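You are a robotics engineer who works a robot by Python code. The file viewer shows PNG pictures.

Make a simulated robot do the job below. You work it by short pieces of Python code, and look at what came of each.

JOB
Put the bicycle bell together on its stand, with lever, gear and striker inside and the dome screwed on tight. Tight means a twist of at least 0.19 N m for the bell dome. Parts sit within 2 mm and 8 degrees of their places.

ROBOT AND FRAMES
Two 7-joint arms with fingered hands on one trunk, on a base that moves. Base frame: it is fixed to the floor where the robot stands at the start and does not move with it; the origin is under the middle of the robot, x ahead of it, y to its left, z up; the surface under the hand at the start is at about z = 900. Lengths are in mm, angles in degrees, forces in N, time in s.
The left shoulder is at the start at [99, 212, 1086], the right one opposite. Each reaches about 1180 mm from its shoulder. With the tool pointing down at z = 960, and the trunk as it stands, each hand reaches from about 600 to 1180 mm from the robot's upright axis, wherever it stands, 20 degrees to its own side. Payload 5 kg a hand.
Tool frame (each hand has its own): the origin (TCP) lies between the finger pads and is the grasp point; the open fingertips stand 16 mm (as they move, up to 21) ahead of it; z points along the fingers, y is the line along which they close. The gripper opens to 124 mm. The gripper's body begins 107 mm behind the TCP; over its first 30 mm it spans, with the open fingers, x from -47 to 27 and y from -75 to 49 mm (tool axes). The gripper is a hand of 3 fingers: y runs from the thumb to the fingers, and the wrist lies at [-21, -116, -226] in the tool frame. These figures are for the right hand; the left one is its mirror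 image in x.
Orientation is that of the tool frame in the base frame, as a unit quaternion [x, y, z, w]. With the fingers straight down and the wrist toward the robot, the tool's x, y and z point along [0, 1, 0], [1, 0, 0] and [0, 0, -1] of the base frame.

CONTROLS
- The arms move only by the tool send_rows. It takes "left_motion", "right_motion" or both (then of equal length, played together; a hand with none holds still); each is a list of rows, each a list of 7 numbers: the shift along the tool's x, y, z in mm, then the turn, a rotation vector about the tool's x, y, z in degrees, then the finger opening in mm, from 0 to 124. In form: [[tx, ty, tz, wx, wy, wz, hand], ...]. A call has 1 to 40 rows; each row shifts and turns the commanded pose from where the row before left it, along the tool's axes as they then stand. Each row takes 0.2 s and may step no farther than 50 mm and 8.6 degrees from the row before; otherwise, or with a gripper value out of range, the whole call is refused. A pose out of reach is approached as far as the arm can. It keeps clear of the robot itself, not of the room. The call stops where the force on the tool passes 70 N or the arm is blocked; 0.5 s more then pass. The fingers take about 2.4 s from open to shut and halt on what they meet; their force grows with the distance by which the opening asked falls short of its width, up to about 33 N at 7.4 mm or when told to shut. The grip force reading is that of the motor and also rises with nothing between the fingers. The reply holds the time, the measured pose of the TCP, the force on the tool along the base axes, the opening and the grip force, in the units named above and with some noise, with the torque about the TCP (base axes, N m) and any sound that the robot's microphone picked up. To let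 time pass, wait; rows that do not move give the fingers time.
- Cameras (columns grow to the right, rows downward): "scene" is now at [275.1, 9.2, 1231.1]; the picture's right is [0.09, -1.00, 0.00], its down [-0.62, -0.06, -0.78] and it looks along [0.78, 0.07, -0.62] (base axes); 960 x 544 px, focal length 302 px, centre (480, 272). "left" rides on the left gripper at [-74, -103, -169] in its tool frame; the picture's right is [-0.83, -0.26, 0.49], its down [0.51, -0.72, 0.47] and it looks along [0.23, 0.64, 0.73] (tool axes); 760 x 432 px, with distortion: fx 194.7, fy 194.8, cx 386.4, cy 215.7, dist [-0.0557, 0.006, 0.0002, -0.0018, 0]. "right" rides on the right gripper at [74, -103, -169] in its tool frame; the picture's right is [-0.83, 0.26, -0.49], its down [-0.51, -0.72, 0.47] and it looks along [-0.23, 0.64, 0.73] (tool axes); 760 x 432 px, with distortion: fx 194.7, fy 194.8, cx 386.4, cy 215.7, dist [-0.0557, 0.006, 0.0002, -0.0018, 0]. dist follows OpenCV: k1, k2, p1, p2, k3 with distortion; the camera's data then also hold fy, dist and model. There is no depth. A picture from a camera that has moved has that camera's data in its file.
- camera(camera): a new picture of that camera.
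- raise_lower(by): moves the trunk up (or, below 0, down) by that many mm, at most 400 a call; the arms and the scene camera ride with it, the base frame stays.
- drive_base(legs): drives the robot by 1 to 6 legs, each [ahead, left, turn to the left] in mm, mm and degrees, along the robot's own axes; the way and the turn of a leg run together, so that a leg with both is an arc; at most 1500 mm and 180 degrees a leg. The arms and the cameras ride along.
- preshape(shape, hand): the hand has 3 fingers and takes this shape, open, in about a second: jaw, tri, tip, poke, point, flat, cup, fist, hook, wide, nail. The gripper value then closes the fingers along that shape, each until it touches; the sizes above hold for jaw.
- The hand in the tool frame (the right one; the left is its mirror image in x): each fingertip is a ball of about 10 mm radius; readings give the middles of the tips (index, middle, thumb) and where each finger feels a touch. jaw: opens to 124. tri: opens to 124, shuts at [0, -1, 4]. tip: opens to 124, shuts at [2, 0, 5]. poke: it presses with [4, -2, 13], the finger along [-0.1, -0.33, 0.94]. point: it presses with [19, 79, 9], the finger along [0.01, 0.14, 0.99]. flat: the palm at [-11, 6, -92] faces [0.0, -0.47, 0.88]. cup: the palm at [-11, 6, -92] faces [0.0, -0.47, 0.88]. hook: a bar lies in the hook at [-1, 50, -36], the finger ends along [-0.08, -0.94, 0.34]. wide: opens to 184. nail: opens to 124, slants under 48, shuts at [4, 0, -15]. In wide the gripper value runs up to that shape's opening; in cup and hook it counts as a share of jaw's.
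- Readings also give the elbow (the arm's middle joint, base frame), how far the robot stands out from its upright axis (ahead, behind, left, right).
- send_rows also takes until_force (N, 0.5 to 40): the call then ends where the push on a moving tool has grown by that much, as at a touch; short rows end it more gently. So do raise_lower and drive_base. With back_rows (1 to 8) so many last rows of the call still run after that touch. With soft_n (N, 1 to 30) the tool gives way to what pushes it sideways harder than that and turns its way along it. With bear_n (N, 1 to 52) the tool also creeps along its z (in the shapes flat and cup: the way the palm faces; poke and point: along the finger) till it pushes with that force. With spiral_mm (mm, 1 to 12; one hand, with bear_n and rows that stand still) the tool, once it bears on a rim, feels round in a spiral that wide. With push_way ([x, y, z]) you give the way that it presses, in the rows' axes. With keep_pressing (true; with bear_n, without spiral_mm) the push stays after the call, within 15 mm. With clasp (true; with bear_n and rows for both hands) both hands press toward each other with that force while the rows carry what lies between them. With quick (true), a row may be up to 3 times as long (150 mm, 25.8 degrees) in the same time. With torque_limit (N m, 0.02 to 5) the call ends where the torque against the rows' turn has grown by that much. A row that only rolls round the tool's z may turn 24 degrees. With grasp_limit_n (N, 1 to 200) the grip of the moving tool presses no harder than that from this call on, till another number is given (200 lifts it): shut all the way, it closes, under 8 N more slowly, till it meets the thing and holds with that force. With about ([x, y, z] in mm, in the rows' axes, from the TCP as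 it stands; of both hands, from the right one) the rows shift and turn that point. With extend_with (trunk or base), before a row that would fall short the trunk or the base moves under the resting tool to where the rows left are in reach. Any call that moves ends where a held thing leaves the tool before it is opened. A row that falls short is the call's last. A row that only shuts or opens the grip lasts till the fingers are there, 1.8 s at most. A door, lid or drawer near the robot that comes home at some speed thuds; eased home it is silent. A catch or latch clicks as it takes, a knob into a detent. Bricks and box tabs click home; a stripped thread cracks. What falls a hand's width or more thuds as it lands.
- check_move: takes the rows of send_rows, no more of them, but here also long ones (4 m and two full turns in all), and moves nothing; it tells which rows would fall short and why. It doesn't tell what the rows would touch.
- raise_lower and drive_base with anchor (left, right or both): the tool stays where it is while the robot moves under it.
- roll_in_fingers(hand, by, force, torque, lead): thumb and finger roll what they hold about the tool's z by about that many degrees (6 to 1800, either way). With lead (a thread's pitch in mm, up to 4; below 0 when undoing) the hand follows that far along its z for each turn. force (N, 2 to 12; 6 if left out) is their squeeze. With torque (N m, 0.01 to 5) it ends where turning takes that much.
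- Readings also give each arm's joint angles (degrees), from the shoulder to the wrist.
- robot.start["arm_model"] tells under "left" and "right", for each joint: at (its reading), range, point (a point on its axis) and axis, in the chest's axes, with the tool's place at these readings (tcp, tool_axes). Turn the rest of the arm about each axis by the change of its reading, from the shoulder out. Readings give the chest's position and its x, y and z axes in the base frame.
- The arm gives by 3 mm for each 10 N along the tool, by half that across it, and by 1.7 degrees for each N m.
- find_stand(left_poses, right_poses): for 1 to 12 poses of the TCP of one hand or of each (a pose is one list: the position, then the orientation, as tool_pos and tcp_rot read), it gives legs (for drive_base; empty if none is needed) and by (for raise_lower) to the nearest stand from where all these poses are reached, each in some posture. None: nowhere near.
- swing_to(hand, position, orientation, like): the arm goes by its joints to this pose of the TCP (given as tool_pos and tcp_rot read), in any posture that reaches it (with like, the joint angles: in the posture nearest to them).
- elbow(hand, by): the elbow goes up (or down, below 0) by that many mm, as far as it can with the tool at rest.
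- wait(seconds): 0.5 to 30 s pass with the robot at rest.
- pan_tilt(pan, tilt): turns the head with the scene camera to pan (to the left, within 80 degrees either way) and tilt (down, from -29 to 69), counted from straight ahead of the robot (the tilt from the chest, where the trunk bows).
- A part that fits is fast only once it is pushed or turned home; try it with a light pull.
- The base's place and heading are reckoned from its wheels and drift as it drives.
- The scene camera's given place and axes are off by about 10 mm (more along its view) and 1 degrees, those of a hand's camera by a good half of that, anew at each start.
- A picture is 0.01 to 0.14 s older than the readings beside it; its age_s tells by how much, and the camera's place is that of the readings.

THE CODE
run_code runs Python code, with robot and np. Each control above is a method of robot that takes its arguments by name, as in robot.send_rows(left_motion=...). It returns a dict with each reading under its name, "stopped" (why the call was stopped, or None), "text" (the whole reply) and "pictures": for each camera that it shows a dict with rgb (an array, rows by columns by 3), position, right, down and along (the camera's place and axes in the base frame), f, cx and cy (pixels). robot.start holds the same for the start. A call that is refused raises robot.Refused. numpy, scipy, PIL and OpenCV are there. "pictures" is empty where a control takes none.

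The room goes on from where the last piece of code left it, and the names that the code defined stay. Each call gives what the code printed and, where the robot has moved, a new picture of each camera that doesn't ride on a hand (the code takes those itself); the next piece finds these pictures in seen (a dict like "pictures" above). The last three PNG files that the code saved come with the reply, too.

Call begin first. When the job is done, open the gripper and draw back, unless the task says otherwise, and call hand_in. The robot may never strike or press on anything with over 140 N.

Request:
begin()

```text
The code runs in /workdir/runs/start0.
t: 0.0
left_tool_pos: [615.2, 367.4, 1157.4]
left_tcp_rot: [0.707, 0.707, 0.0, 0.0]
left_wrist_force: [-0.8, 0.2, 0.1]
left_wrist_torque: [0.0, 0.02, 0.04]
left_grip_width: 123.7
left_grip_force: 0.1
left_shape: jaw
left_fingertips: [[-8.5, 71.8, 4.1], [15.6, 70.6, 5.0], [0.0, -72.3, 1.1]]
left_joint angles: [107.9, 60.7, -21.8, 119.1, 75.7, -115.2, 40.2]
left_elbow: [341.6, 621.3, 1039.9]
right_tool_pos: [677.5, -151.4, 1147.1]
right_tcp_rot: [0.707, 0.707, 0.0, 0.0]
right_wrist_force: [0.3, 0.0, -0.1]
right_wrist_torque: [-0.01, -0.02, 0.01]
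right_grip_width: 123.5
right_grip_force: 0.0
right_shape: jaw
right_fingertips: [[8.5, 71.1, 3.3], [-15.5, 73.0, 4.5], [0.3, -71.5, 2.0]]
right_joint angles: [123.3, 40.7, -46.0, 116.5, 68.5, -115.2, 59.4]
right_elbow: [479.0, -502.3, 1089.2]
trunk travel left (down, up): [-275.0, 288.0]
robot x, y, heading: [1.2, -0.7, -0.1]
stands out: [773.0, 297.0, 719.0, 597.0]
chest position: [83.0, 0.1, 1098.3]
chest axes: [[0.8074, 0.0, -0.59], [0.0, 1.0, 0.0], [0.59, 0.0, 0.8074]]
head pan, tilt: [5.4, 38.7]
at 0 s; pictures: scene
```

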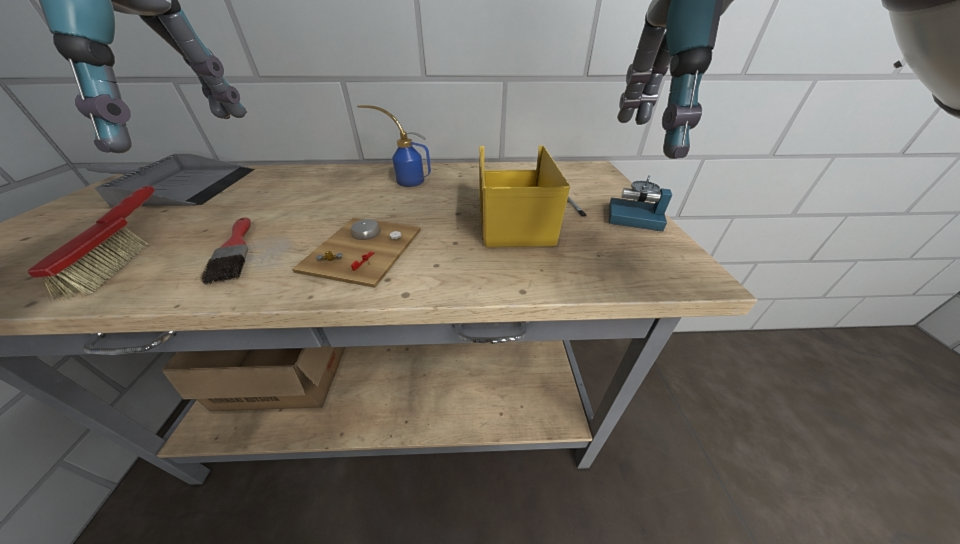

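```python
from PIL import Image
import cv2, json
print(robot.start.keys())
print(robot.start['arm_model'])
p=robot.start['pictures']['scene']
print({k:v for k,v in p.items() if k!='rgb'})
def crop(p,x0,y0,x1,y1,s=4,name='c.png'):
    im=Image.fromarray(p['rgb'][y0:y1,x0:x1]).resize(((x1-x0)*s,(y1-y0)*s),Image.BICUBIC); im.save(name)
crop(p,280,200,440,300,6,'a.png')
crop(p,550,150,710,250,6,'b.png')
r=robot.camera(camera='right'); l=robot.camera(camera='left')
print(r['text'])
Image.fromarray(np.vstack([l['pictures']['left']['rgb'],r['pictures']['right']['rgb']])).save('c.png')
print({k:v for k,v in r['pictures']['right'].items() if k!='rgb'})
```

```text
dict_keys(['stopped', 'text', 't', 'left_tool_pos', 'left_tcp_rot', 'left_wrist_force', 'left_wrist_torque', 'left_grip_width', 'left_grip_force', 'left_shape', 'left_fingertips', 'left_joint angles', 'left_elbow', 'right_tool_pos', 'right_tcp_rot', 'right_wrist_force', 'right_wrist_torque', 'right_grip_width', 'right_grip_force', 'right_shape', 'right_fingertips', 'right_joint angles', 'right_elbow', 'trunk travel left (down, up)', 'robot x, y, heading', 'stands out', 'chest position', 'chest axes', 'head pan, tilt', 'pictures', 'arm_model'])
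{'left': {'at': [107.85, 60.69, -21.82, 119.14, 75.69, -115.17, 40.2], 'range': [[-66.0, 170.0], [-23.0, 147.0], [-147.0, 147.0], [2.0, 144.0], [-164.0, 164.0], [-115.0, 115.0], [-172.0, 172.0]], 'point': [[20.0, 127.9, 0.0], [20.0, 211.7, 0.0], [86.9, 336.9, 21.5], [243.8, 622.3, 107.1], [229.7, 564.0, 240.0], [167.8, 388.8, 475.9], [220.4, 388.8, 459.9]], 'axis': [[0.0, -1.0, 0.0], [-0.3066, 0.0, 0.9518], [-0.466, -0.872, -0.1501], [0.8845, -0.4545, -0.1056], [0.2061, 0.5836, -0.7854], [-0.187, -0.7644, -0.617], [-0.957, -0.0001, 0.2902]], 'slides': [False, False, False, False, False, False, False], 'tcp': [394.3, 367.4, 362.0], 'tool_axes': [[-0.0004, 1.0, -0.0008], [0.8077, 0.0008, 0.5896], [0.5896, -0.0004, -0.8077]]}, 'right': {'at': [123.25, 40.72, -45.97, 116.54, 68.54, -115.17, 59.4], 'range': [[-66.0, 170.0], [-23.0, 147.0], [-147.0, 147.0], [2.0, 144.0], [-164.0, 164.0], [-115.0, 115.0], [-172.0, 172.0]], 'point': [[20.0, -128.0, 0.0], [20.0, -211.7, 0.0], [111.0, -305.4, 59.6], [323.6, -504.3, 228.9], [305.5, -406.4, 335.5], [223.5, -172.5, 504.9], [276.1, -172.5, 489.0]], 'axis': [[0.0, -1.0, 0.0], [0.5484, 0.0, -0.8362], [0.6338, -0.6524, 0.4156], [-0.7734, -0.5267, 0.3526], [-0.2732, 0.779, 0.5644], [0.2494, -0.5093, 0.8237], [0.9571, -0.0002, -0.2899]], 'slides': [False, False, False, False, False, False, False], 'tcp': [450.0, -151.2, 391.2], 'tool_axes': [[0.0002, 1.0, 0.0002], [0.8075, -0.0003, 0.5899], [0.5899, 0.0, -0.8075]]}}
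{'position': array([ 275.1,    9.2, 1231.1]), 'right': array([ 0.094 , -0.9956,  0.    ]), 'down': array([-0.6221, -0.0587, -0.7808]), 'along': array([ 0.7773,  0.0734, -0.6248]), 'f': 301.5, 'cx': 480.0, 'cy': 272.0, 'age_s': 0.036}
taken
{'position': array([ 574.1,  -76.3, 1316.9]), 'right': array([ 0.262 , -0.83  ,  0.4925]), 'down': array([-0.7212, -0.5075, -0.4716]), 'along': array([ 0.6413, -0.2316, -0.7315]), 'f': 194.7, 'cx': 386.4, 'cy': 215.7, 'fy': 194.8, 'dist': array([-0.0557,  0.006 ,  0.0002, -0.0018,  0.    ]), 'model': 'radial', 'age_s': 0.028}
at 0 s; pictures: a.png, b.png, c.png
```

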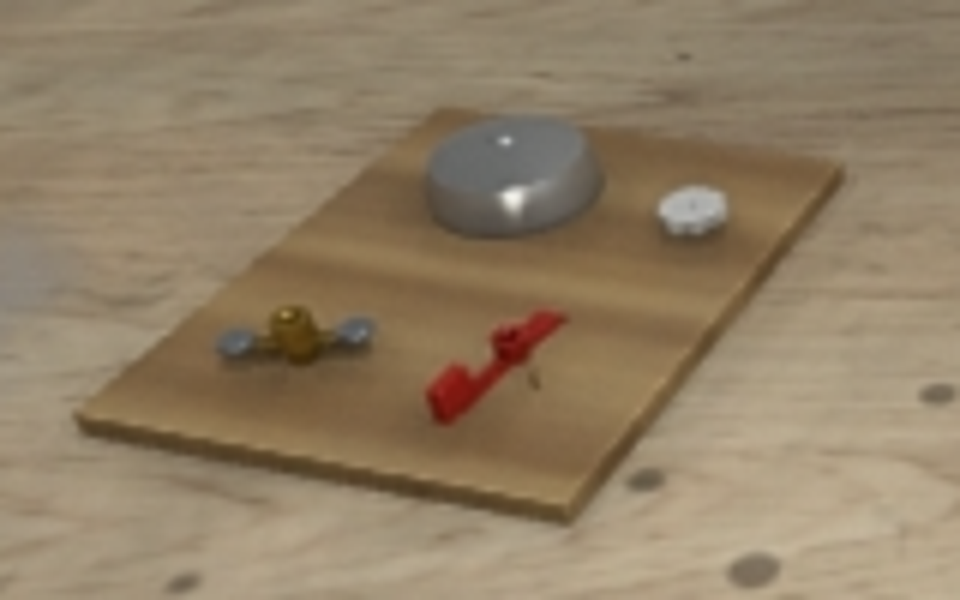

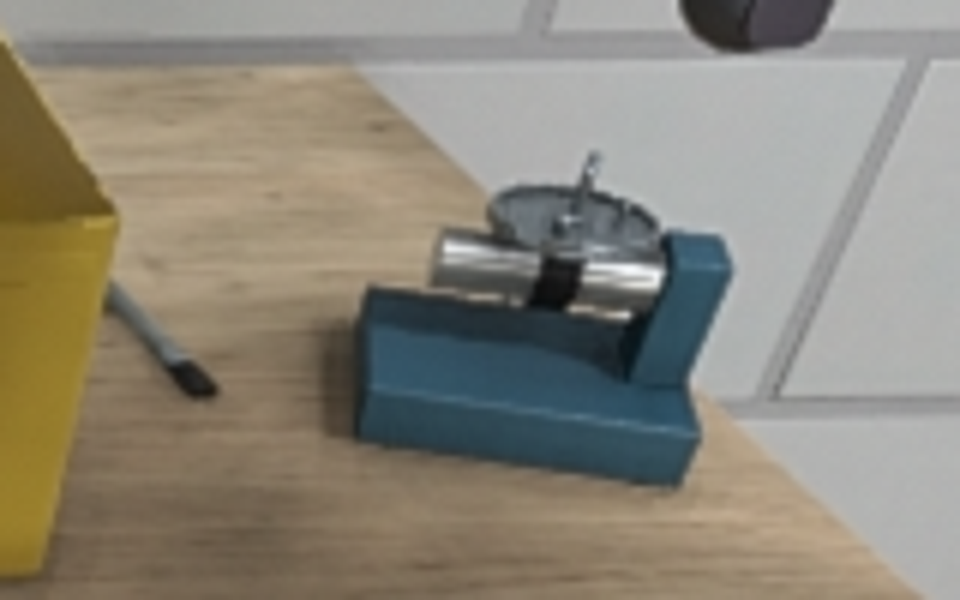

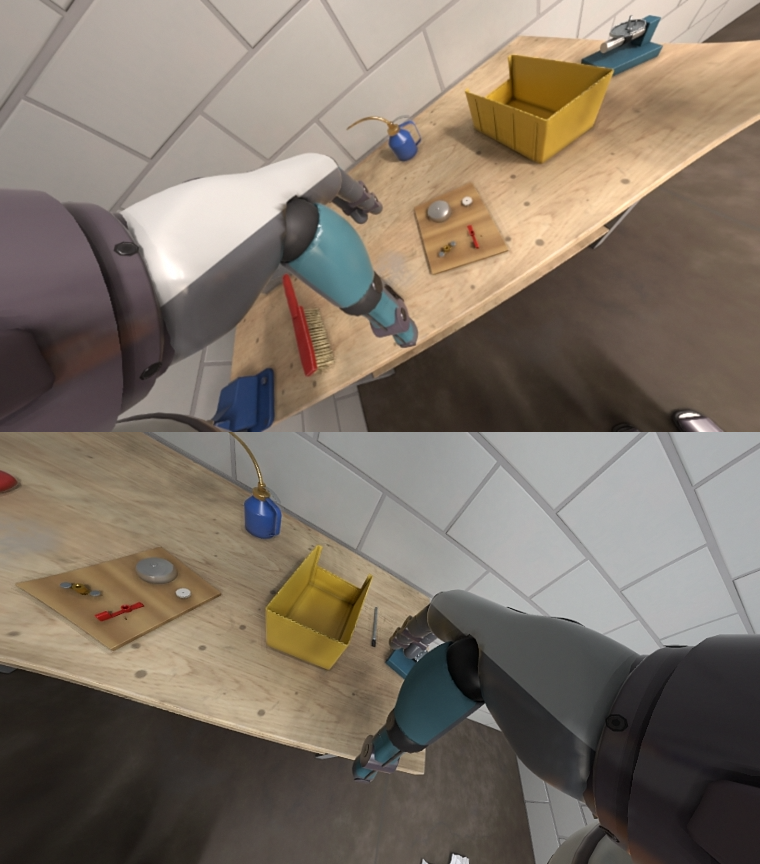

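```python
import time
from scipy.spatial.transform import Rotation as Rot
np.set_printoptions(precision=2,suppress=True)
S={'last':robot.start}
def upd(r):
    if 'right_tool_pos' in r: S['last']=r
    return r
def pose(h,r=None):
    r=r or S['last']
    return np.array(r[h+'_tool_pos'],float), Rot.from_quat(r[h+'_tcp_rot']).as_matrix()
def Kd(p):
    K=np.array([[p['f'],0,p['cx']],[0,p.get('fy',p['f']),p['cy']],[0,0,1.]])
    d=np.array(p.get('dist',np.zeros(5)),float)
    return K,d
def camR(p):
    R=np.array([p['right'],p['down'],p['along']]).T
    u,s,v=np.linalg.svd(R); return u@v
def ray(p,u,v):
    K,d=Kd(p)
    x=cv2.undistortPointsIter(np.array([[[u,v]]],float),K,d,None,None,(3,100,1e-9))[0,0]
    w=camR(p)@np.array([x[0],x[1],1]); return np.array(p['position'],float),w/np.linalg.norm(w)
def onz(p,u,v,z):
    o,w=ray(p,u,v); return o+w*(z-o[2])/w[2]
def proj(p,P):
    P=np.atleast_2d(np.array(P,float)); K,d=Kd(p)
    Q=(P-p['position'])@camR(p)
    return cv2.projectPoints(Q.reshape(-1,1,3),np.zeros(3),np.zeros(3),K,d)[0].reshape(-1,2)
def tri(obs):
    A=np.zeros((3,3));b=np.zeros(3)
    for p,u,v in obs:
        o,w=ray(p,u,v);M=np.eye(3)-np.outer(w,w);A+=M;b+=M@o
    X=np.linalg.solve(A,b)
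    return X,[proj(p,X)[0]-[u,v] for p,u,v in obs]
def cam(c):
    r=robot.camera(camera=c); return r['pictures'][c]
ps=robot.start['pictures']['scene']; pl=l['pictures']['left']; pr=r['pictures']['right']
for n,(u,v,z) in dict(dome=(365,228,915),gear=(395,235,910),striker=(329,256,910),lever=(365,257,910),bell=(646,186,975),binFL=(485,246,900),binFR=(558,246,900),edgeL=(0,320,900),edgeR=(756,299,900),backR=(609,161,900),oil=(410,183,900)).items():
    print(n,onz(ps,u,v,z))
print(tri([(ps,395.5,235),(pl,467,201),(pr,183,593-432)]))
print(tri([(ps,649,175.5),(pl,630,16)]))
print(tri([(ps,565,186),(pl,612,69)]))
```

```text
dome [790.04 294.88 915.  ]
gear [777.17 228.49 910.  ]
striker [695.2  325.76 910.  ]
lever [698.36 259.11 910.  ]
bell [ 916.1  -282.48  975.  ]
binFL [769.54  45.99 900.  ]
binFR [783.05 -97.17 900.  ]
edgeL [508.76 738.07 900.  ]
edgeR [ 660.   -392.66  900.  ]
backR [1302.15 -315.59  900.  ]
oil [1063.6   279.45  900.  ]
(array([778.02, 225.26, 910.85]), [array([ 1.12, -0.51]), array([0.14, 1.24]), array([-0.12, -0.86])])
(array([ 927.21, -286.17,  993.97]), [array([ 0.16, -0.21]), array([-0.14,  0.3 ])])
(array([ 788.81,  -92.16, 1024.26]), [array([ 1.32, -2.01]), array([-1.04,  2.62])])
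at 0 s; pictures: none, as the robot has not moved
```

```python
R0=np.array([[0,1,0],[1,0,0],[0,0,-1.]]).T
def Rz(a): return Rot.from_euler('z',a,degrees=True).as_matrix()
def Rdown(yaw=0): return Rz(yaw)@R0
G={'left':124,'right':124}
def mkrows(p0,Ra,p1,Rb,g,step=30,astep=6,n=None):
    rv=Rot.from_matrix(Ra.T@Rb).as_rotvec()
    d=np.array(p1,float)-p0
    n=n or max(1,int(np.ceil(np.linalg.norm(d)/step)),int(np.ceil(np.degrees(np.linalg.norm(rv))/astep)))
    rows=[];R=Ra.copy()
    for i in range(n):
        rows.append(list(R.T@d/n)+list(np.degrees(rv/n))+[g])
        R=R@Rot.from_rotvec(rv/n).as_matrix()
    return [[float(x) for x in r] for r in rows]
def brief(r,h):
    p,R=pose(h,r)
    print(h,'pos',p,'yaw %.1f'%np.degrees(np.arctan2(R[1,1],R[0,1])),'z',R[:,2].round(3),'F',r[h+'_wrist_force'],'T',r[h+'_wrist_torque'],'w',r[h+'_grip_width'],'gf',r[h+'_grip_force'],'stop',r['stopped'])
def send(h,rows,**kw):
    r=upd(robot.send_rows(**{h+'_motion':rows},**kw)); return r
def moveto(h,p,R=None,g=None,step=30,astep=6,quiet=False,**kw):
    p0,Ra=pose(h)
    if R is None: R=Ra
    if g is not None: G[h]=g
    rows=mkrows(p0,Ra,p,R,G[h],step,astep)
    for i in range(0,len(rows),40):
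        r=send(h,rows[i:i+40],**kw)
        if r['stopped']: break
    if not quiet: brief(r,h)
    return r
def chk(h,p,R=None):
    p0,Ra=pose(h)
    if R is None: R=Ra
    rows=mkrows(p0,Ra,p,R,G[h],45,8)
    r=robot.check_move(**{h+'_motion':rows}); print(r['text']); return r
def up(p,x0,y0,x1,y1,s=4):
    x0,y0,x1,y1=[int(a) for a in (x0,y0,x1,y1)]
    return Image.fromarray(p['rgb']).crop((x0,y0,x1,y1)).resize(((x1-x0)*s,(y1-y0)*s),Image.BICUBIC)
chk('left',[790,380,975],Rdown(0))
r=moveto('left',[790,380,975],Rdown(0))
print(r['text'])
pl1=cam('left')
up(pl1,0,0,760,432,2).save('a.png')
```

```text
every row is in reach
left fingertips at the last pose, as now bent (base frame): [[860.0, 371.0, 971.0], [860.0, 396.0, 970.0], [717.0, 380.0, 973.0]]
left pos [789.5 381.4 974.5] yaw -0.0 z [-0. -0. -1.] F [-0.3, -0.1, 1.3] T [0.03, 0.01, -0.01] w 123.7 gf 0.0 stop None
t: 2.4
left_tool_pos: [789.5, 381.4, 974.5]
left_tcp_rot: [0.707, 0.707, -0.002, 0.0]
left_wrist_force: [-0.3, -0.1, 1.3]
left_wrist_torque: [0.03, 0.01, -0.01]
left_grip_width: 123.7
left_grip_force: 0.0
left_shape: jaw
left_fingertips: [[-8.5, 71.8, 4.1], [16.0, 71.9, 4.7], [0.0, -72.3, 1.1]]
left_joint angles: [99.1, 59.7, -40.0, 105.2, 61.4, -87.9, 32.7]
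left_elbow: [344.2, 615.1, 994.2]
right_tool_pos: [677.5, -151.2, 1147.1]
right_tcp_rot: [0.707, 0.707, 0.0, 0.0]
right_wrist_force: [-1.0, 1.5, -0.1]
right_wrist_torque: [0.03, -0.02, -0.05]
right_grip_width: 123.6
right_grip_force: 0.1
right_shape: jaw
right_fingertips: [[8.5, 71.1, 3.3], [-15.5, 73.0, 4.5], [0.3, -71.5, 2.0]]
right_joint angles: [123.1, 40.8, -46.0, 116.6, 68.5, -115.1, 59.4]
right_elbow: [478.5, -504.2, 1094.5]
left joints allow a turn about the tool's z of: [190.0, -150.0]
trunk travel left (down, up): [-275.0, 288.0]
robot x, y, heading: [1.2, -0.7, -0.1]
stands out: [885.0, 297.0, 708.0, 598.0]
chest position: [81.4, -0.3, 1098.7]
chest axes: [[0.8082, 0.0, -0.5889], [-0.0001, 1.0, -0.0001], [0.5889, 0.0001, 0.8082]]
head pan, tilt: [5.4, 38.7]
at 2 s; pictures: scene, a.png
```

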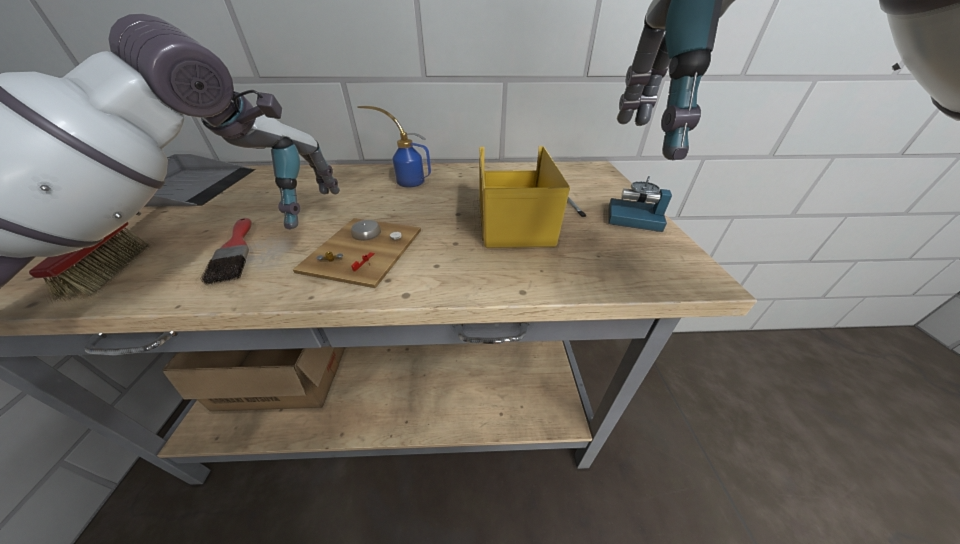

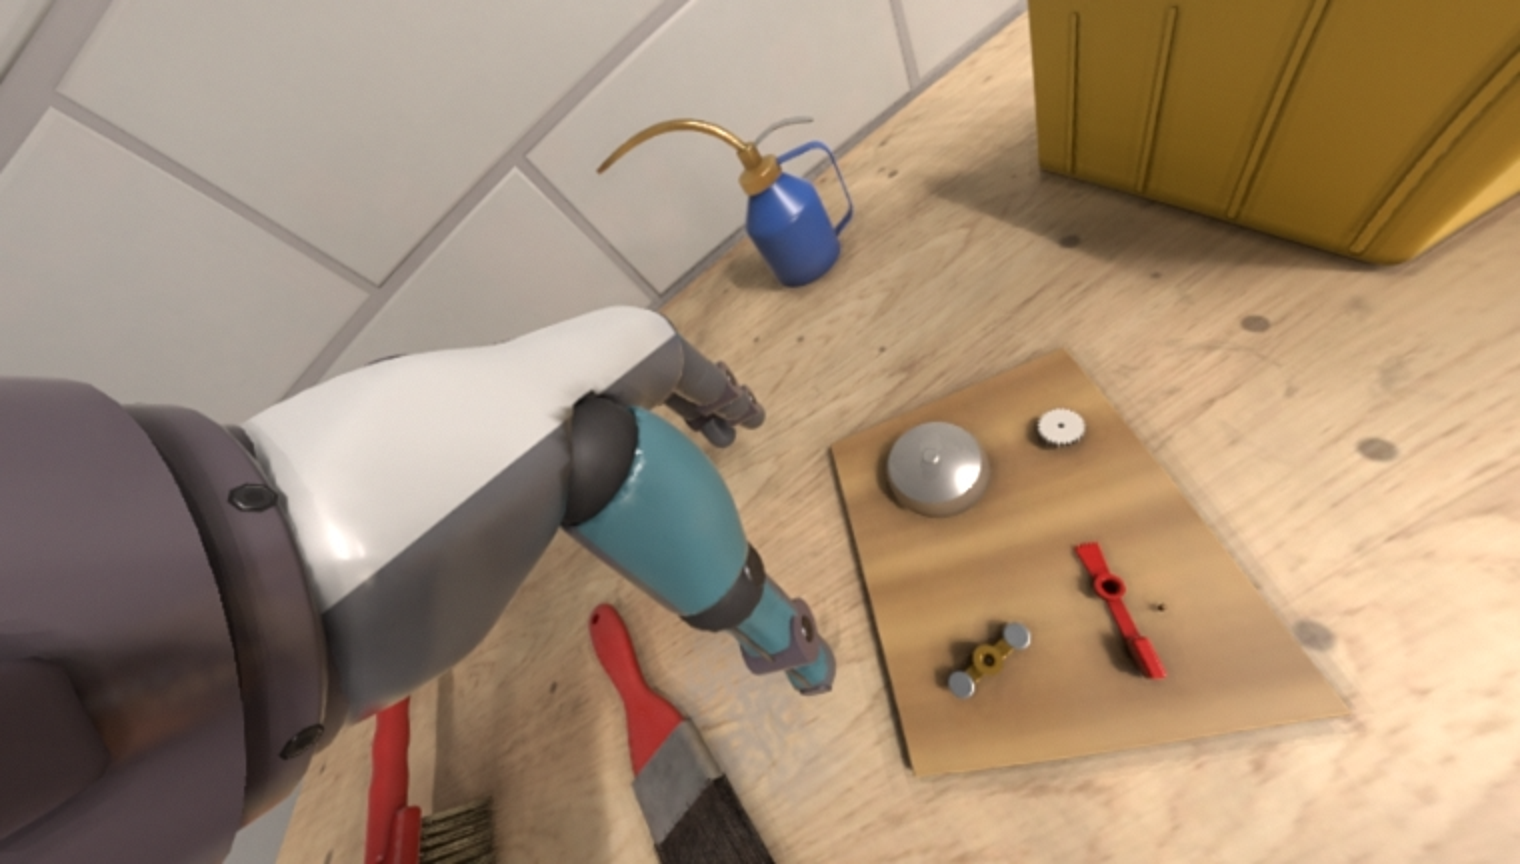

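```python
up(pl1,430,190,610,360,6).save('a.png')
chk('right',[1010,-370,1050],Rdown(0))
r=moveto('right',[900,-330,1120],Rdown(0))
r=moveto('right',[1010,-370,1050],Rdown(0))
pr1=cam('right')
up(pr1,0,0,760,432,2).save('b.png')
u,v=proj(pr1,[927,-286,975])[0]
up(pr1,u-60,v-50,u+60,v+50,8).save('c.png')
```

```text
every row is in reach
right fingertips at the last pose, as now bent (base frame): [[1081.0, -361.0, 1047.0], [1082.0, -386.0, 1046.0], [938.0, -370.0, 1049.0]]
right pos [ 900.4 -330.7 1120.7] yaw 0.0 z [-0.  0. -1.] F [0.1, -0.2, -0.1] T [-0.02, 0.03, 0.0] w 123.7 gf 0.1 stop None
right pos [1008.5 -370.5 1051. ] yaw 0.0 z [ 0.  0. -1.] F [-0.5, 0.4, 0.0] T [0.0, -0.01, 0.03] w 123.7 gf 0.0 stop None
at 6 s; pictures: scene, a.png, b.png, c.png
```

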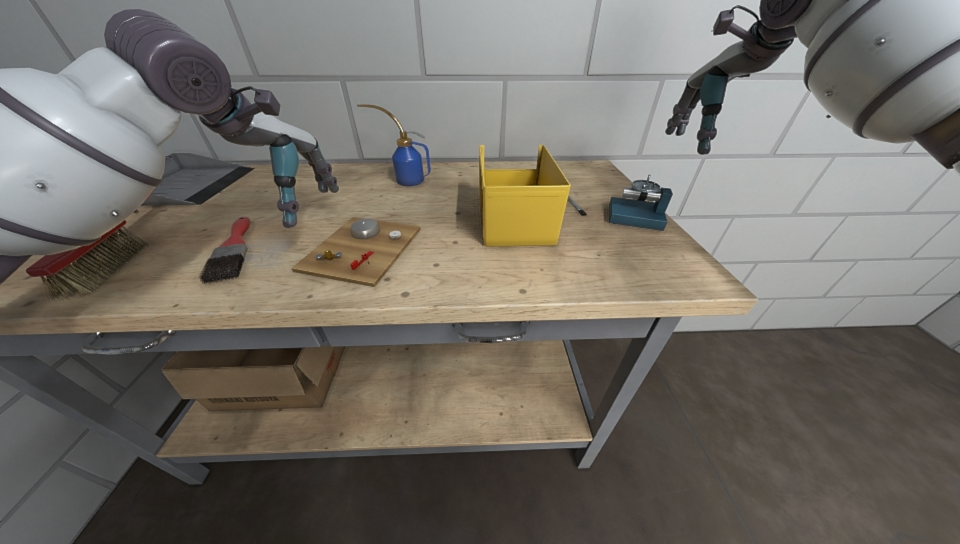

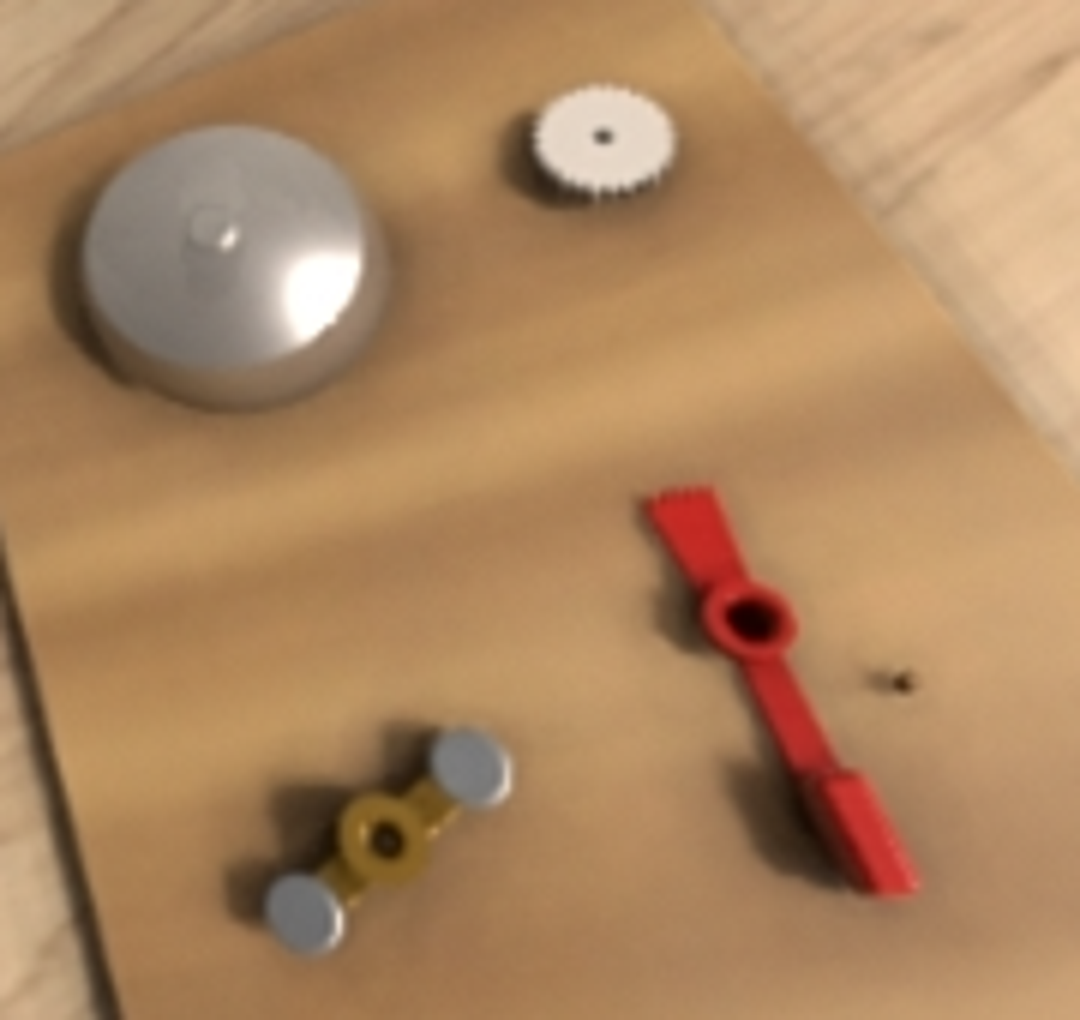

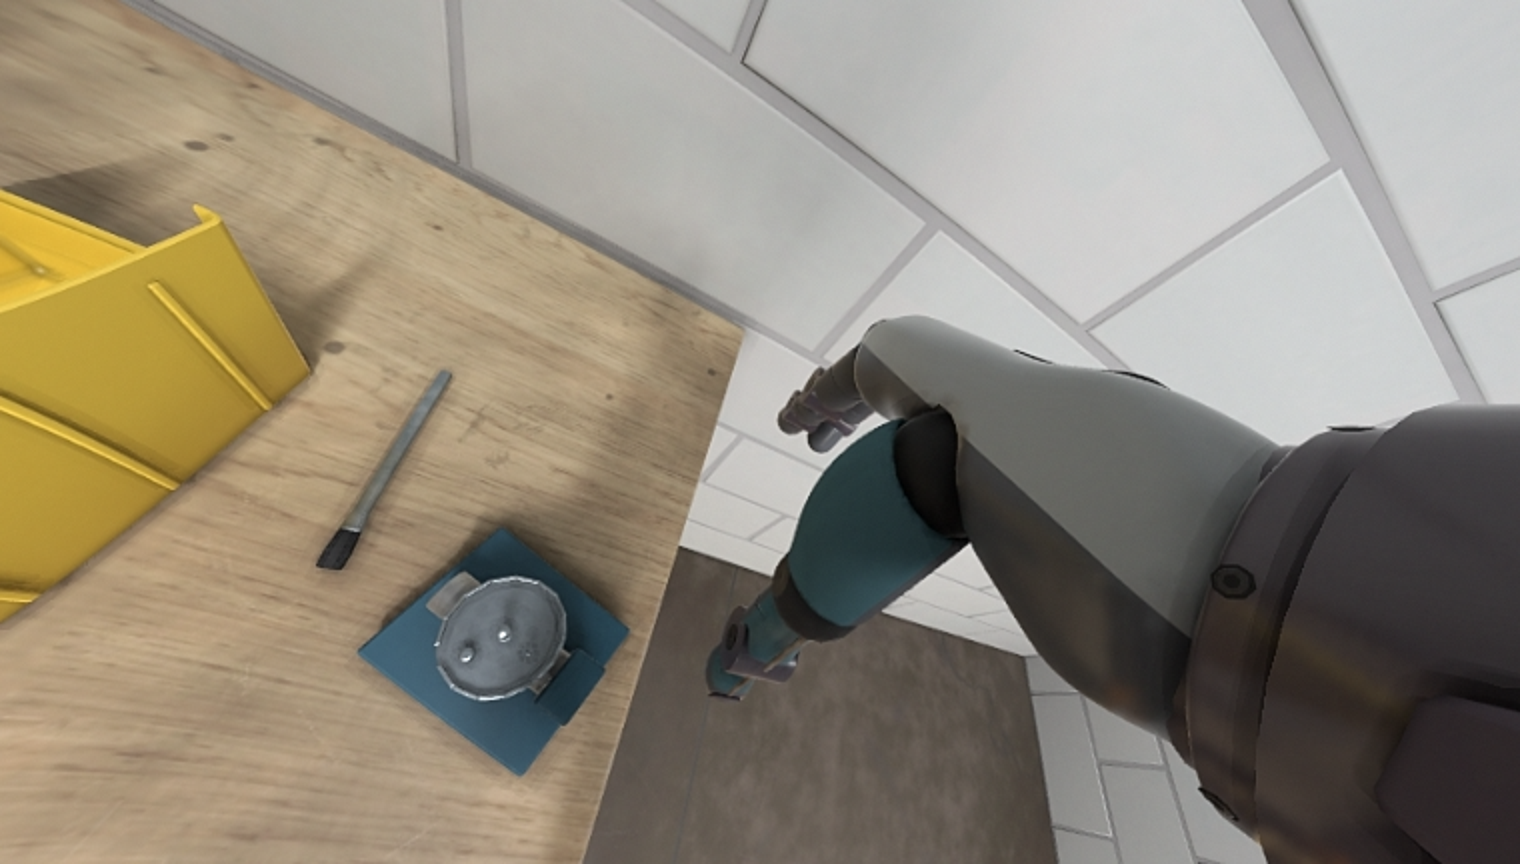

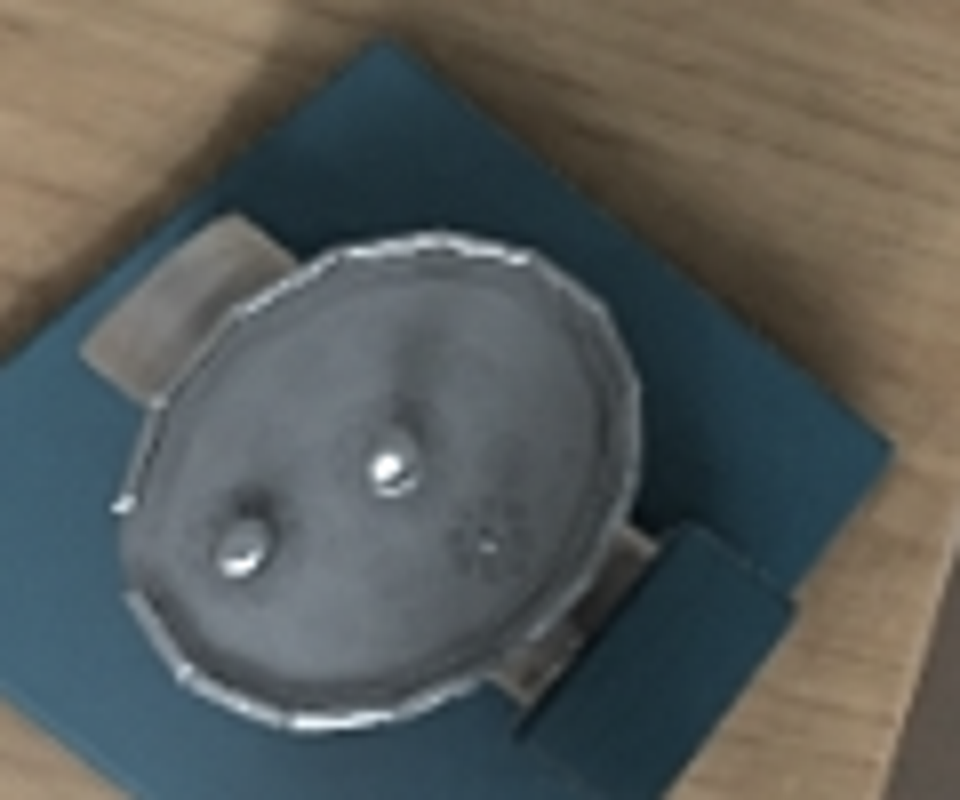

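```python
VR=[pr1]
def Rtilt(yaw,ax,ay): return Rot.from_rotvec(np.radians([ax,ay,0])).as_matrix()@Rdown(yaw)
views=[([940,-300,1070],Rdown(0)),([900,-380,1060],Rdown(30)),([960,-250,1070],Rdown(50)),([900,-400,1060],Rdown(-30)),([860,-330,1070],Rtilt(0,0,-25)),([950,-360,1070],Rtilt(10,20,0)),([960,-300,1080],Rtilt(0,-15,10))]
for p,R in views:
    p0,Ra=pose('right')
    c=robot.check_move(right_motion=mkrows(p0,Ra,p,R,124,45,8))
    if not c['text'].startswith('every row'):
        print('skip',p,c['text']); continue
    r=moveto('right',p,R); upd(robot.wait(seconds=0.5))
    VR.append(cam('right'))
def sheet(ps_,P,w=60,h=50,s=4,cols=4,name='a.png'):
    ims=[]
    for p in ps_:
        u,v=proj(p,P)[0]; ims.append(np.array(up(p,int(u)-w,int(v)-h,int(u)+w,int(v)+h,s)))
    while len(ims)%cols: ims.append(np.zeros_like(ims[0]))
    Image.fromarray(np.vstack([np.hstack(ims[i:i+cols]) for i in range(0,len(ims),cols)])).save(name)
sheet(VR,[927,-286,975],45,45,5,4)
```

```text
right pos [ 942.3 -299.1 1069.2] yaw -0.1 z [ 0. -0. -1.] F [-0.2, -0.3, 0.3] T [0.02, 0.02, 0.03] w 123.7 gf 0.0 stop None
right pos [ 898.2 -378.6 1061.4] yaw 30.2 z [ 0.01 -0.   -1.  ] F [-0.6, -0.3, 0.1] T [0.0, -0.01, 0.03] w 123.7 gf 0.1 stop None
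right pos [ 961.3 -251.7 1069.5] yaw 49.8 z [-0. -0. -1.] F [-0.4, 0.4, 0.5] T [0.0, 0.03, 0.02] w 123.7 gf 0.0 stop None
right pos [ 900.6 -399.3 1059.3] yaw -29.7 z [ 0.01  0.   -1.  ] F [0.5, -0.1, 0.6] T [-0.02, -0.03, 0.01] w 123.7 gf 0.0 stop None
right pos [ 860.  -329.1 1071. ] yaw -0.2 z [ 0.42 -0.   -0.91] F [0.3, -0.6, 0.1] T [-0.02, 0.03, 0.01] w 123.7 gf 0.2 stop None
right pos [ 950.6 -360.5 1068.7] yaw 9.4 z [ 0.01  0.34 -0.94] F [-0.4, 0.3, -1.0] T [0.02, -0.04, 0.07] w 123.7 gf 0.1 stop None
right pos [ 960.2 -299.8 1080.2] yaw -1.2 z [-0.17 -0.26 -0.95] F [-0.6, -0.9, -0.1] T [0.02, 0.02, -0.01] w 123.7 gf 0.0 stop None
at 26 s; pictures: scene, a.png
```

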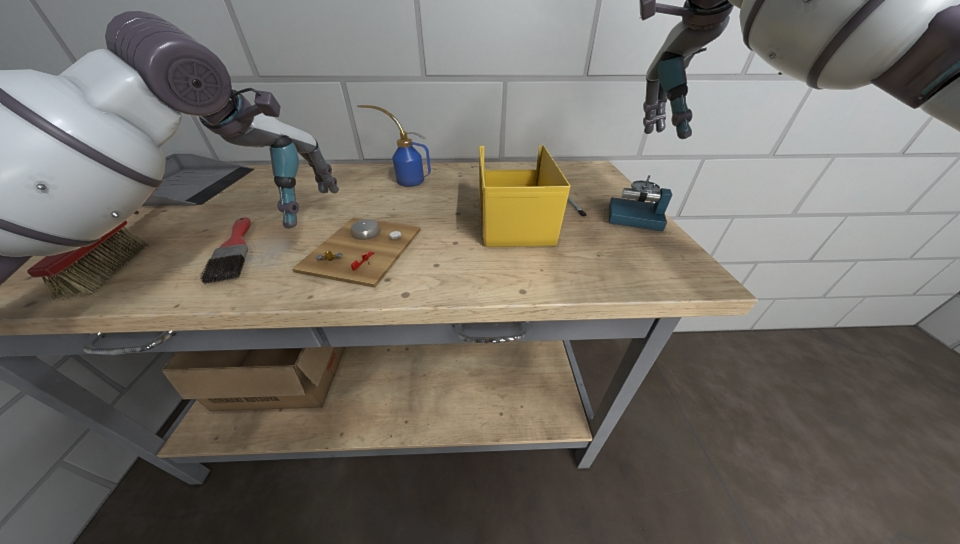

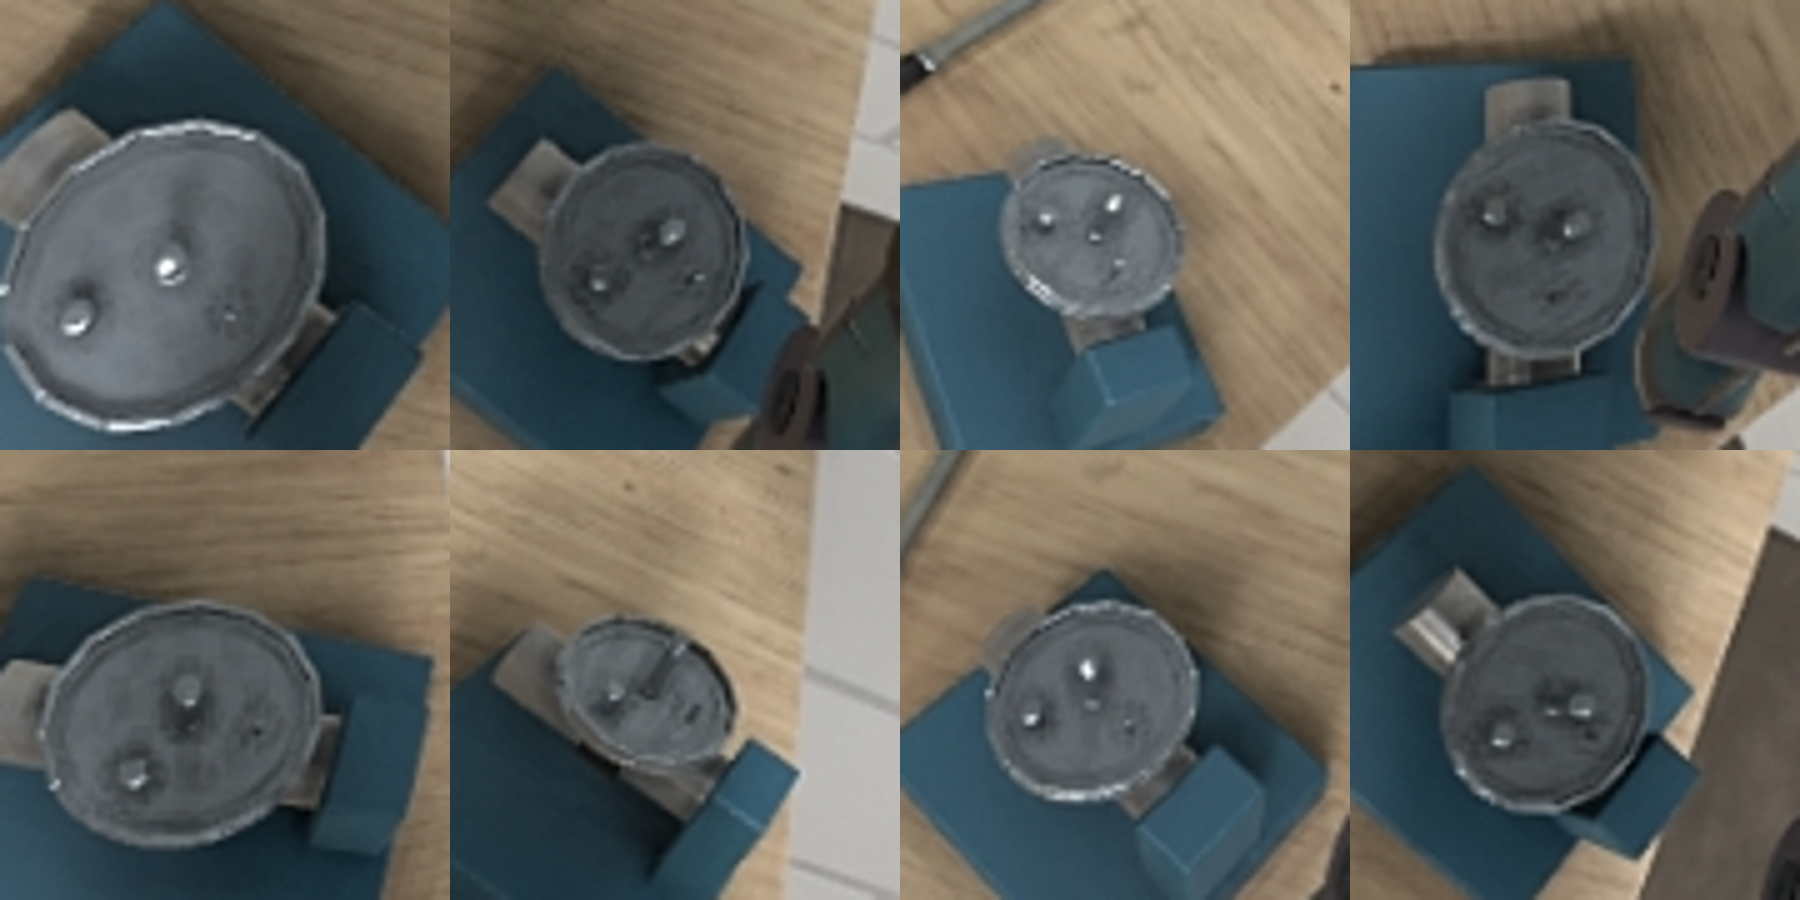

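```python
from scipy.optimize import least_squares
DELTA={'right':np.zeros(6),'left':np.zeros(6),'scene':np.zeros(6)}
def cor(p,d):
    q=dict(p); R=camR(p)
    q['position']=np.array(p['position'])+R@d[:3]
    R2=R@Rot.from_rotvec(np.radians(d[3:6])).as_matrix()
    q['right'],q['down'],q['along']=R2.T
    return q
def fproj(p,P):
    Q=(np.asarray(P,float)-p['position'])@camR(p)
    z=np.maximum(Q[...,2],1e-3)
    x=Q[...,0]/z;y=Q[...,1]/z
    k1,k2,p1,p2,k3=p.get('dist',np.zeros(5))
    r2=x*x+y*y;s=1+k1*r2+k2*r2*r2
    xd=x*s+2*p1*x*y+p2*(r2+2*x*x); yd=y*s+p1*(r2+2*y*y)+2*p2*x*y
    uv=np.stack([p['f']*xd+p['cx'],p.get('fy',p['f'])*yd+p['cy']],-1)
    return uv
def rect(p,cx,cy,z,half,res,halfy=None,interp=cv2.INTER_CUBIC):
    # top-down: image up = +x, image left = +y
    halfy=halfy or half
    n=int(round(2*half/res));m=int(round(2*halfy/res))
    X=cx+half-(np.arange(n)+.5)*res; Y=cy+halfy-(np.arange(m)+.5)*res
    P=np.stack([X[:,None]+0*Y[None],0*X[:,None]+Y[None],np.full((n,m),z)],-1)
    uv=fproj(p,P).astype(np.float32)
    im=cv2.remap(p['rgb'],uv[...,0],uv[...,1],interp)
    H,W=p['rgb'].shape[:2]
    ok=(uv[...,0]>2)&(uv[...,0]<W-3)&(uv[...,1]>2)&(uv[...,1]<H-3)
    return im,ok,P
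def woodmask(im):
    h=cv2.cvtColor(im,cv2.COLOR_RGB2HSV)
    m=(h[...,0]>8)&(h[...,0]<26)&(h[...,1]>35)&(h[...,1]<140)&(h[...,2]>85)
    return cv2.morphologyEx(m.astype(np.uint8),cv2.MORPH_CLOSE,np.ones((15,15),np.uint8))
def hp(im):
    g=cv2.cvtColor(im,cv2.COLOR_RGB2GRAY).astype(np.float32)
    g=np.log(g+10)
    return cv2.GaussianBlur(g,(0,0),1.3)-cv2.GaussianBlur(g,(0,0),6)
def tracks(pics,cx,cy,z,half,halfy,res=1.0,w=18,s=10,stepg=18,extra=None,thr=0.7):
    Rr=[rect(p,cx,cy,z,half,res,halfy) for p in pics]
    P=Rr[0][2]
    Hs=[hp(a[0]) for a in Rr]
    Ms=[]
    for a in Rr:
        m=woodmask(a[0])&a[1]
        if extra is not None: m=m&extra(P)
        Ms.append(cv2.erode(m.astype(np.uint8),np.ones((2*w+11,2*w+11),np.uint8)))
    T=[]
    n,m=P.shape[:2]
    for i in range(w+s,n-w-s,stepg):
        for j in range(w+s,m-w-s,stepg):
            vs=[k for k in range(len(pics)) if Ms[k][i,j]]
            if len(vs)<3: continue
            ref=min(vs,key=lambda k:np.linalg.norm(pics[k]['position']-P[i,j]))
            t=Hs[ref][i-w:i+w+1,j-w:j+w+1]
            gy,gx=np.gradient(t); ev=np.linalg.eigvalsh([[np.sum(gx*gx),np.sum(gx*gy)],[np.sum(gx*gy),np.sum(gy*gy)]])
            if ev[0]/ev[1]<0.18: continue
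            ob=[(ref,fproj(pics[ref],P[i,j]))]
            for k in vs:
                if k==ref: continue
                c=cv2.matchTemplate(Hs[k][i-w-s:i+w+s+1,j-w-s:j+w+s+1],t,cv2.TM_CCOEFF_NORMED)
                a,b=np.unravel_index(c.argmax(),c.shape)
                if c[a,b]<thr or min(a,b)==0 or max(a,b)==2*s: continue
                q=c[a-1:a+2,b-1:b+2]
                g=np.array([(q[2,1]-q[0,1])/2,(q[1,2]-q[1,0])/2]);Hh=np.array([[q[2,1]+q[0,1]-2*q[1,1],(q[2,2]+q[0,0]-q[2,0]-q[0,2])/4],[0,q[1,2]+q[1,0]-2*q[1,1]]]);Hh[1,0]=Hh[0,1]
                d=-np.linalg.solve(Hh,g)
                if np.abs(d).max()>1: continue
                ob.append((k,fproj(pics[k],P[i,j]-res*np.array([a-s+d[0],b-s+d[1],0]))))
            if len(ob)>=3: T.append(ob)
    return T,Rr
T,Rr=tracks(VR,980,-200,900,300,200)
print(len(T),np.bincount([k for t in T for k,_ in t]))
Image.fromarray(np.vstack([np.hstack([a[0] for a in Rr[:4]]),np.hstack([a[0] for a in Rr[4:8]])])).save('a.png')
```

```text
209 [166 181 169  99 166 168 182 196]
at 26 s; pictures: a.png
```

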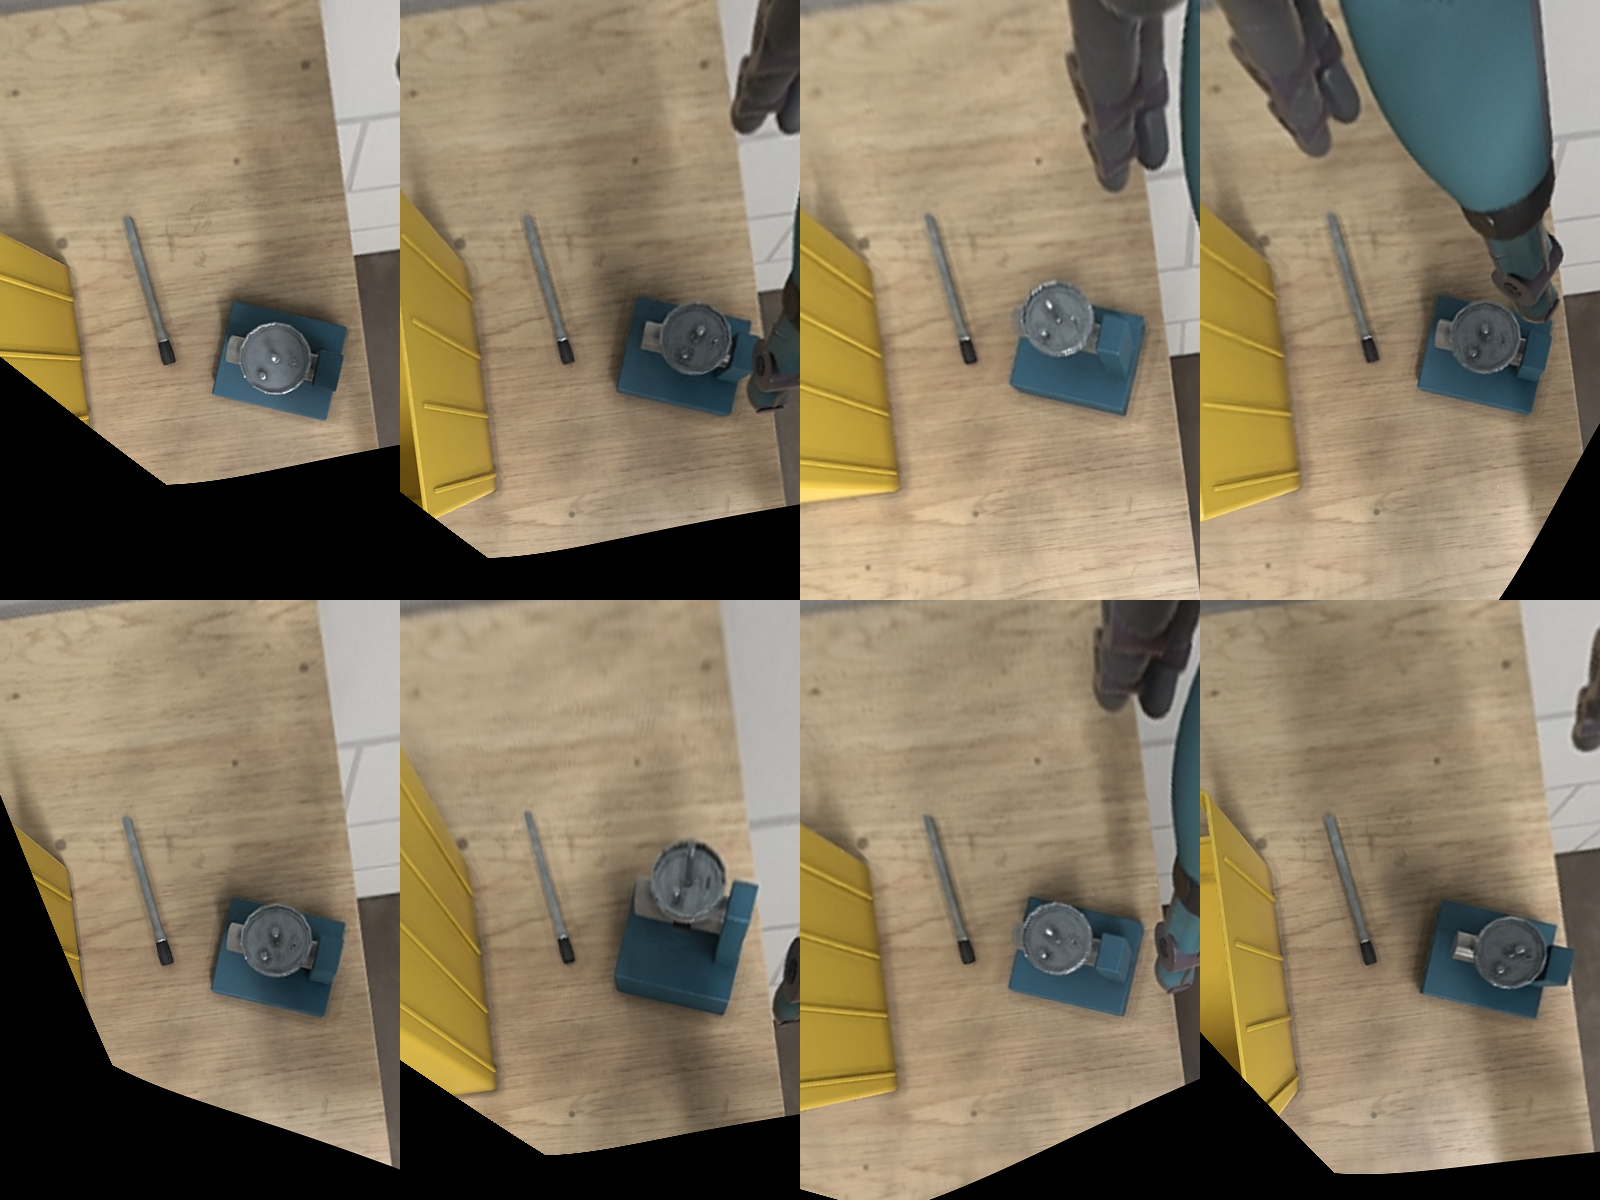

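```python
def undist(p,uv):
    K,d=Kd(p)
    return cv2.undistortPointsIter(np.array(uv,float).reshape(-1,1,2),K,d,None,None,(3,100,1e-9)).reshape(-1,2)
def calib(pics,names,T,perview=0.0,z0=900,fixz=None,free=('right','left','scene')):
    ti=np.array([i for i,t in enumerate(T) for _ in t]);vi=np.array([k for t in T for k,_ in t]);uv=np.array([u for t in T for _,u in t])
    xn=np.zeros((len(ti),3));xn[:,2]=1
    for k in range(len(pics)):
        if (vi==k).any(): xn[vi==k,:2]=undist(pics[k],uv[vi==k])
    cams=[c for c in sorted(set(names)) if c in free]
    def unpack(x):
        D=dict(DELTA)
        for i,c in enumerate(cams): D[c]=x[1+6*i:7+6*i]
        qs=[cor(p,D[n]) for p,n in zip(pics,names)]
        if perview:
            o=1+6*len(cams); qs=[cor(q,x[o+6*k:o+6*k+6]) for k,q in enumerate(qs)]
        return D,qs
    def res(x):
        D,qs=unpack(x); z=x[0] if fixz is None else fixz
        P=np.zeros((len(ti),3));W=np.zeros(len(ti))
        for k,q in enumerate(qs):
            m=vi==k;w=xn[m]@camR(q).T;t=(z-q['position'][2])/w[:,2];P[m]=q['position']+w*t[:,None];W[m]=(q['f']/t)**2
        M=np.stack([np.bincount(ti,P[:,a]*W)/np.bincount(ti,W) for a in range(3)],1)
        e=np.zeros((len(ti),2))
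        for k,q in enumerate(qs):
            m=vi==k;e[m]=fproj(q,M[ti[m]])-uv[m]
        pr_=[(x[1+6*i:7+6*i]/np.array([6,6,6,.7,.7,.7]))*0.3 for i in range(len(cams))]
        if perview: pr_.append((x[1+6*len(cams):].reshape(-1,6)/np.array([.3,.3,.3,.05,.05,.05])/perview).ravel()*0.3)
        return np.concatenate([e.ravel()]+pr_+[[(x[0]-z0)*0.01]])
    x0=np.zeros(1+6*len(cams)+(6*len(pics) if perview else 0));x0[0]=z0
    s=least_squares(res,x0,loss='soft_l1',f_scale=0.3)
    e=s.fun[:2*len(ti)].reshape(-1,2)
    print('z',s.x[0],'med err',np.median(np.linalg.norm(e,axis=1)),[round(float(np.median(np.linalg.norm(e[vi==k],axis=1))),2) for k in range(len(pics)) if (vi==k).any()])
    D,qs=unpack(s.x)
    for c in cams: print(c,D[c])
    if perview: print(s.x[1+6*len(cams):].reshape(-1,6))
    return D,qs,s.x[0]
D,qs,zt=calib(VR,['right']*8,T)
D2,qs2,zt2=calib(VR,['right']*8,T,perview=1)
```

```text
z 901.7141938393928 med err 0.31113965383394715 [0.24, 0.5, 0.27, 0.56, 0.31, 0.33, 0.25, 0.28]
right [ 4.94 -4.47 -0.27  0.02 -0.39  0.32]
z 900.8339752092945 med err 0.08633820899103997 [0.07, 0.08, 0.08, 0.09, 0.09, 0.1, 0.09, 0.09]
right [ 3.44 -3.53  3.19 -0.1  -0.32  0.36]
[[ 0.02  0.07  0.26 -0.06 -0.06 -0.05]
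 [ 0.14  0.95  0.1  -0.01  0.11  0.07]
 [ 0.76 -0.26 -0.69  0.03 -0.02 -0.01]
 [ 0.08 -0.35 -0.32  0.01  0.    0.01]
 [-0.1   0.09  0.27  0.12 -0.07  0.  ]
 [ 0.02  0.09  0.33 -0.01  0.01 -0.2 ]
 [-0.15  0.06 -0.06 -0.01  0.02  0.  ]
 [-0.92 -0.2  -0.18 -0.02  0.02  0.06]]
at 26 s; pictures: none, as the robot has not moved
```

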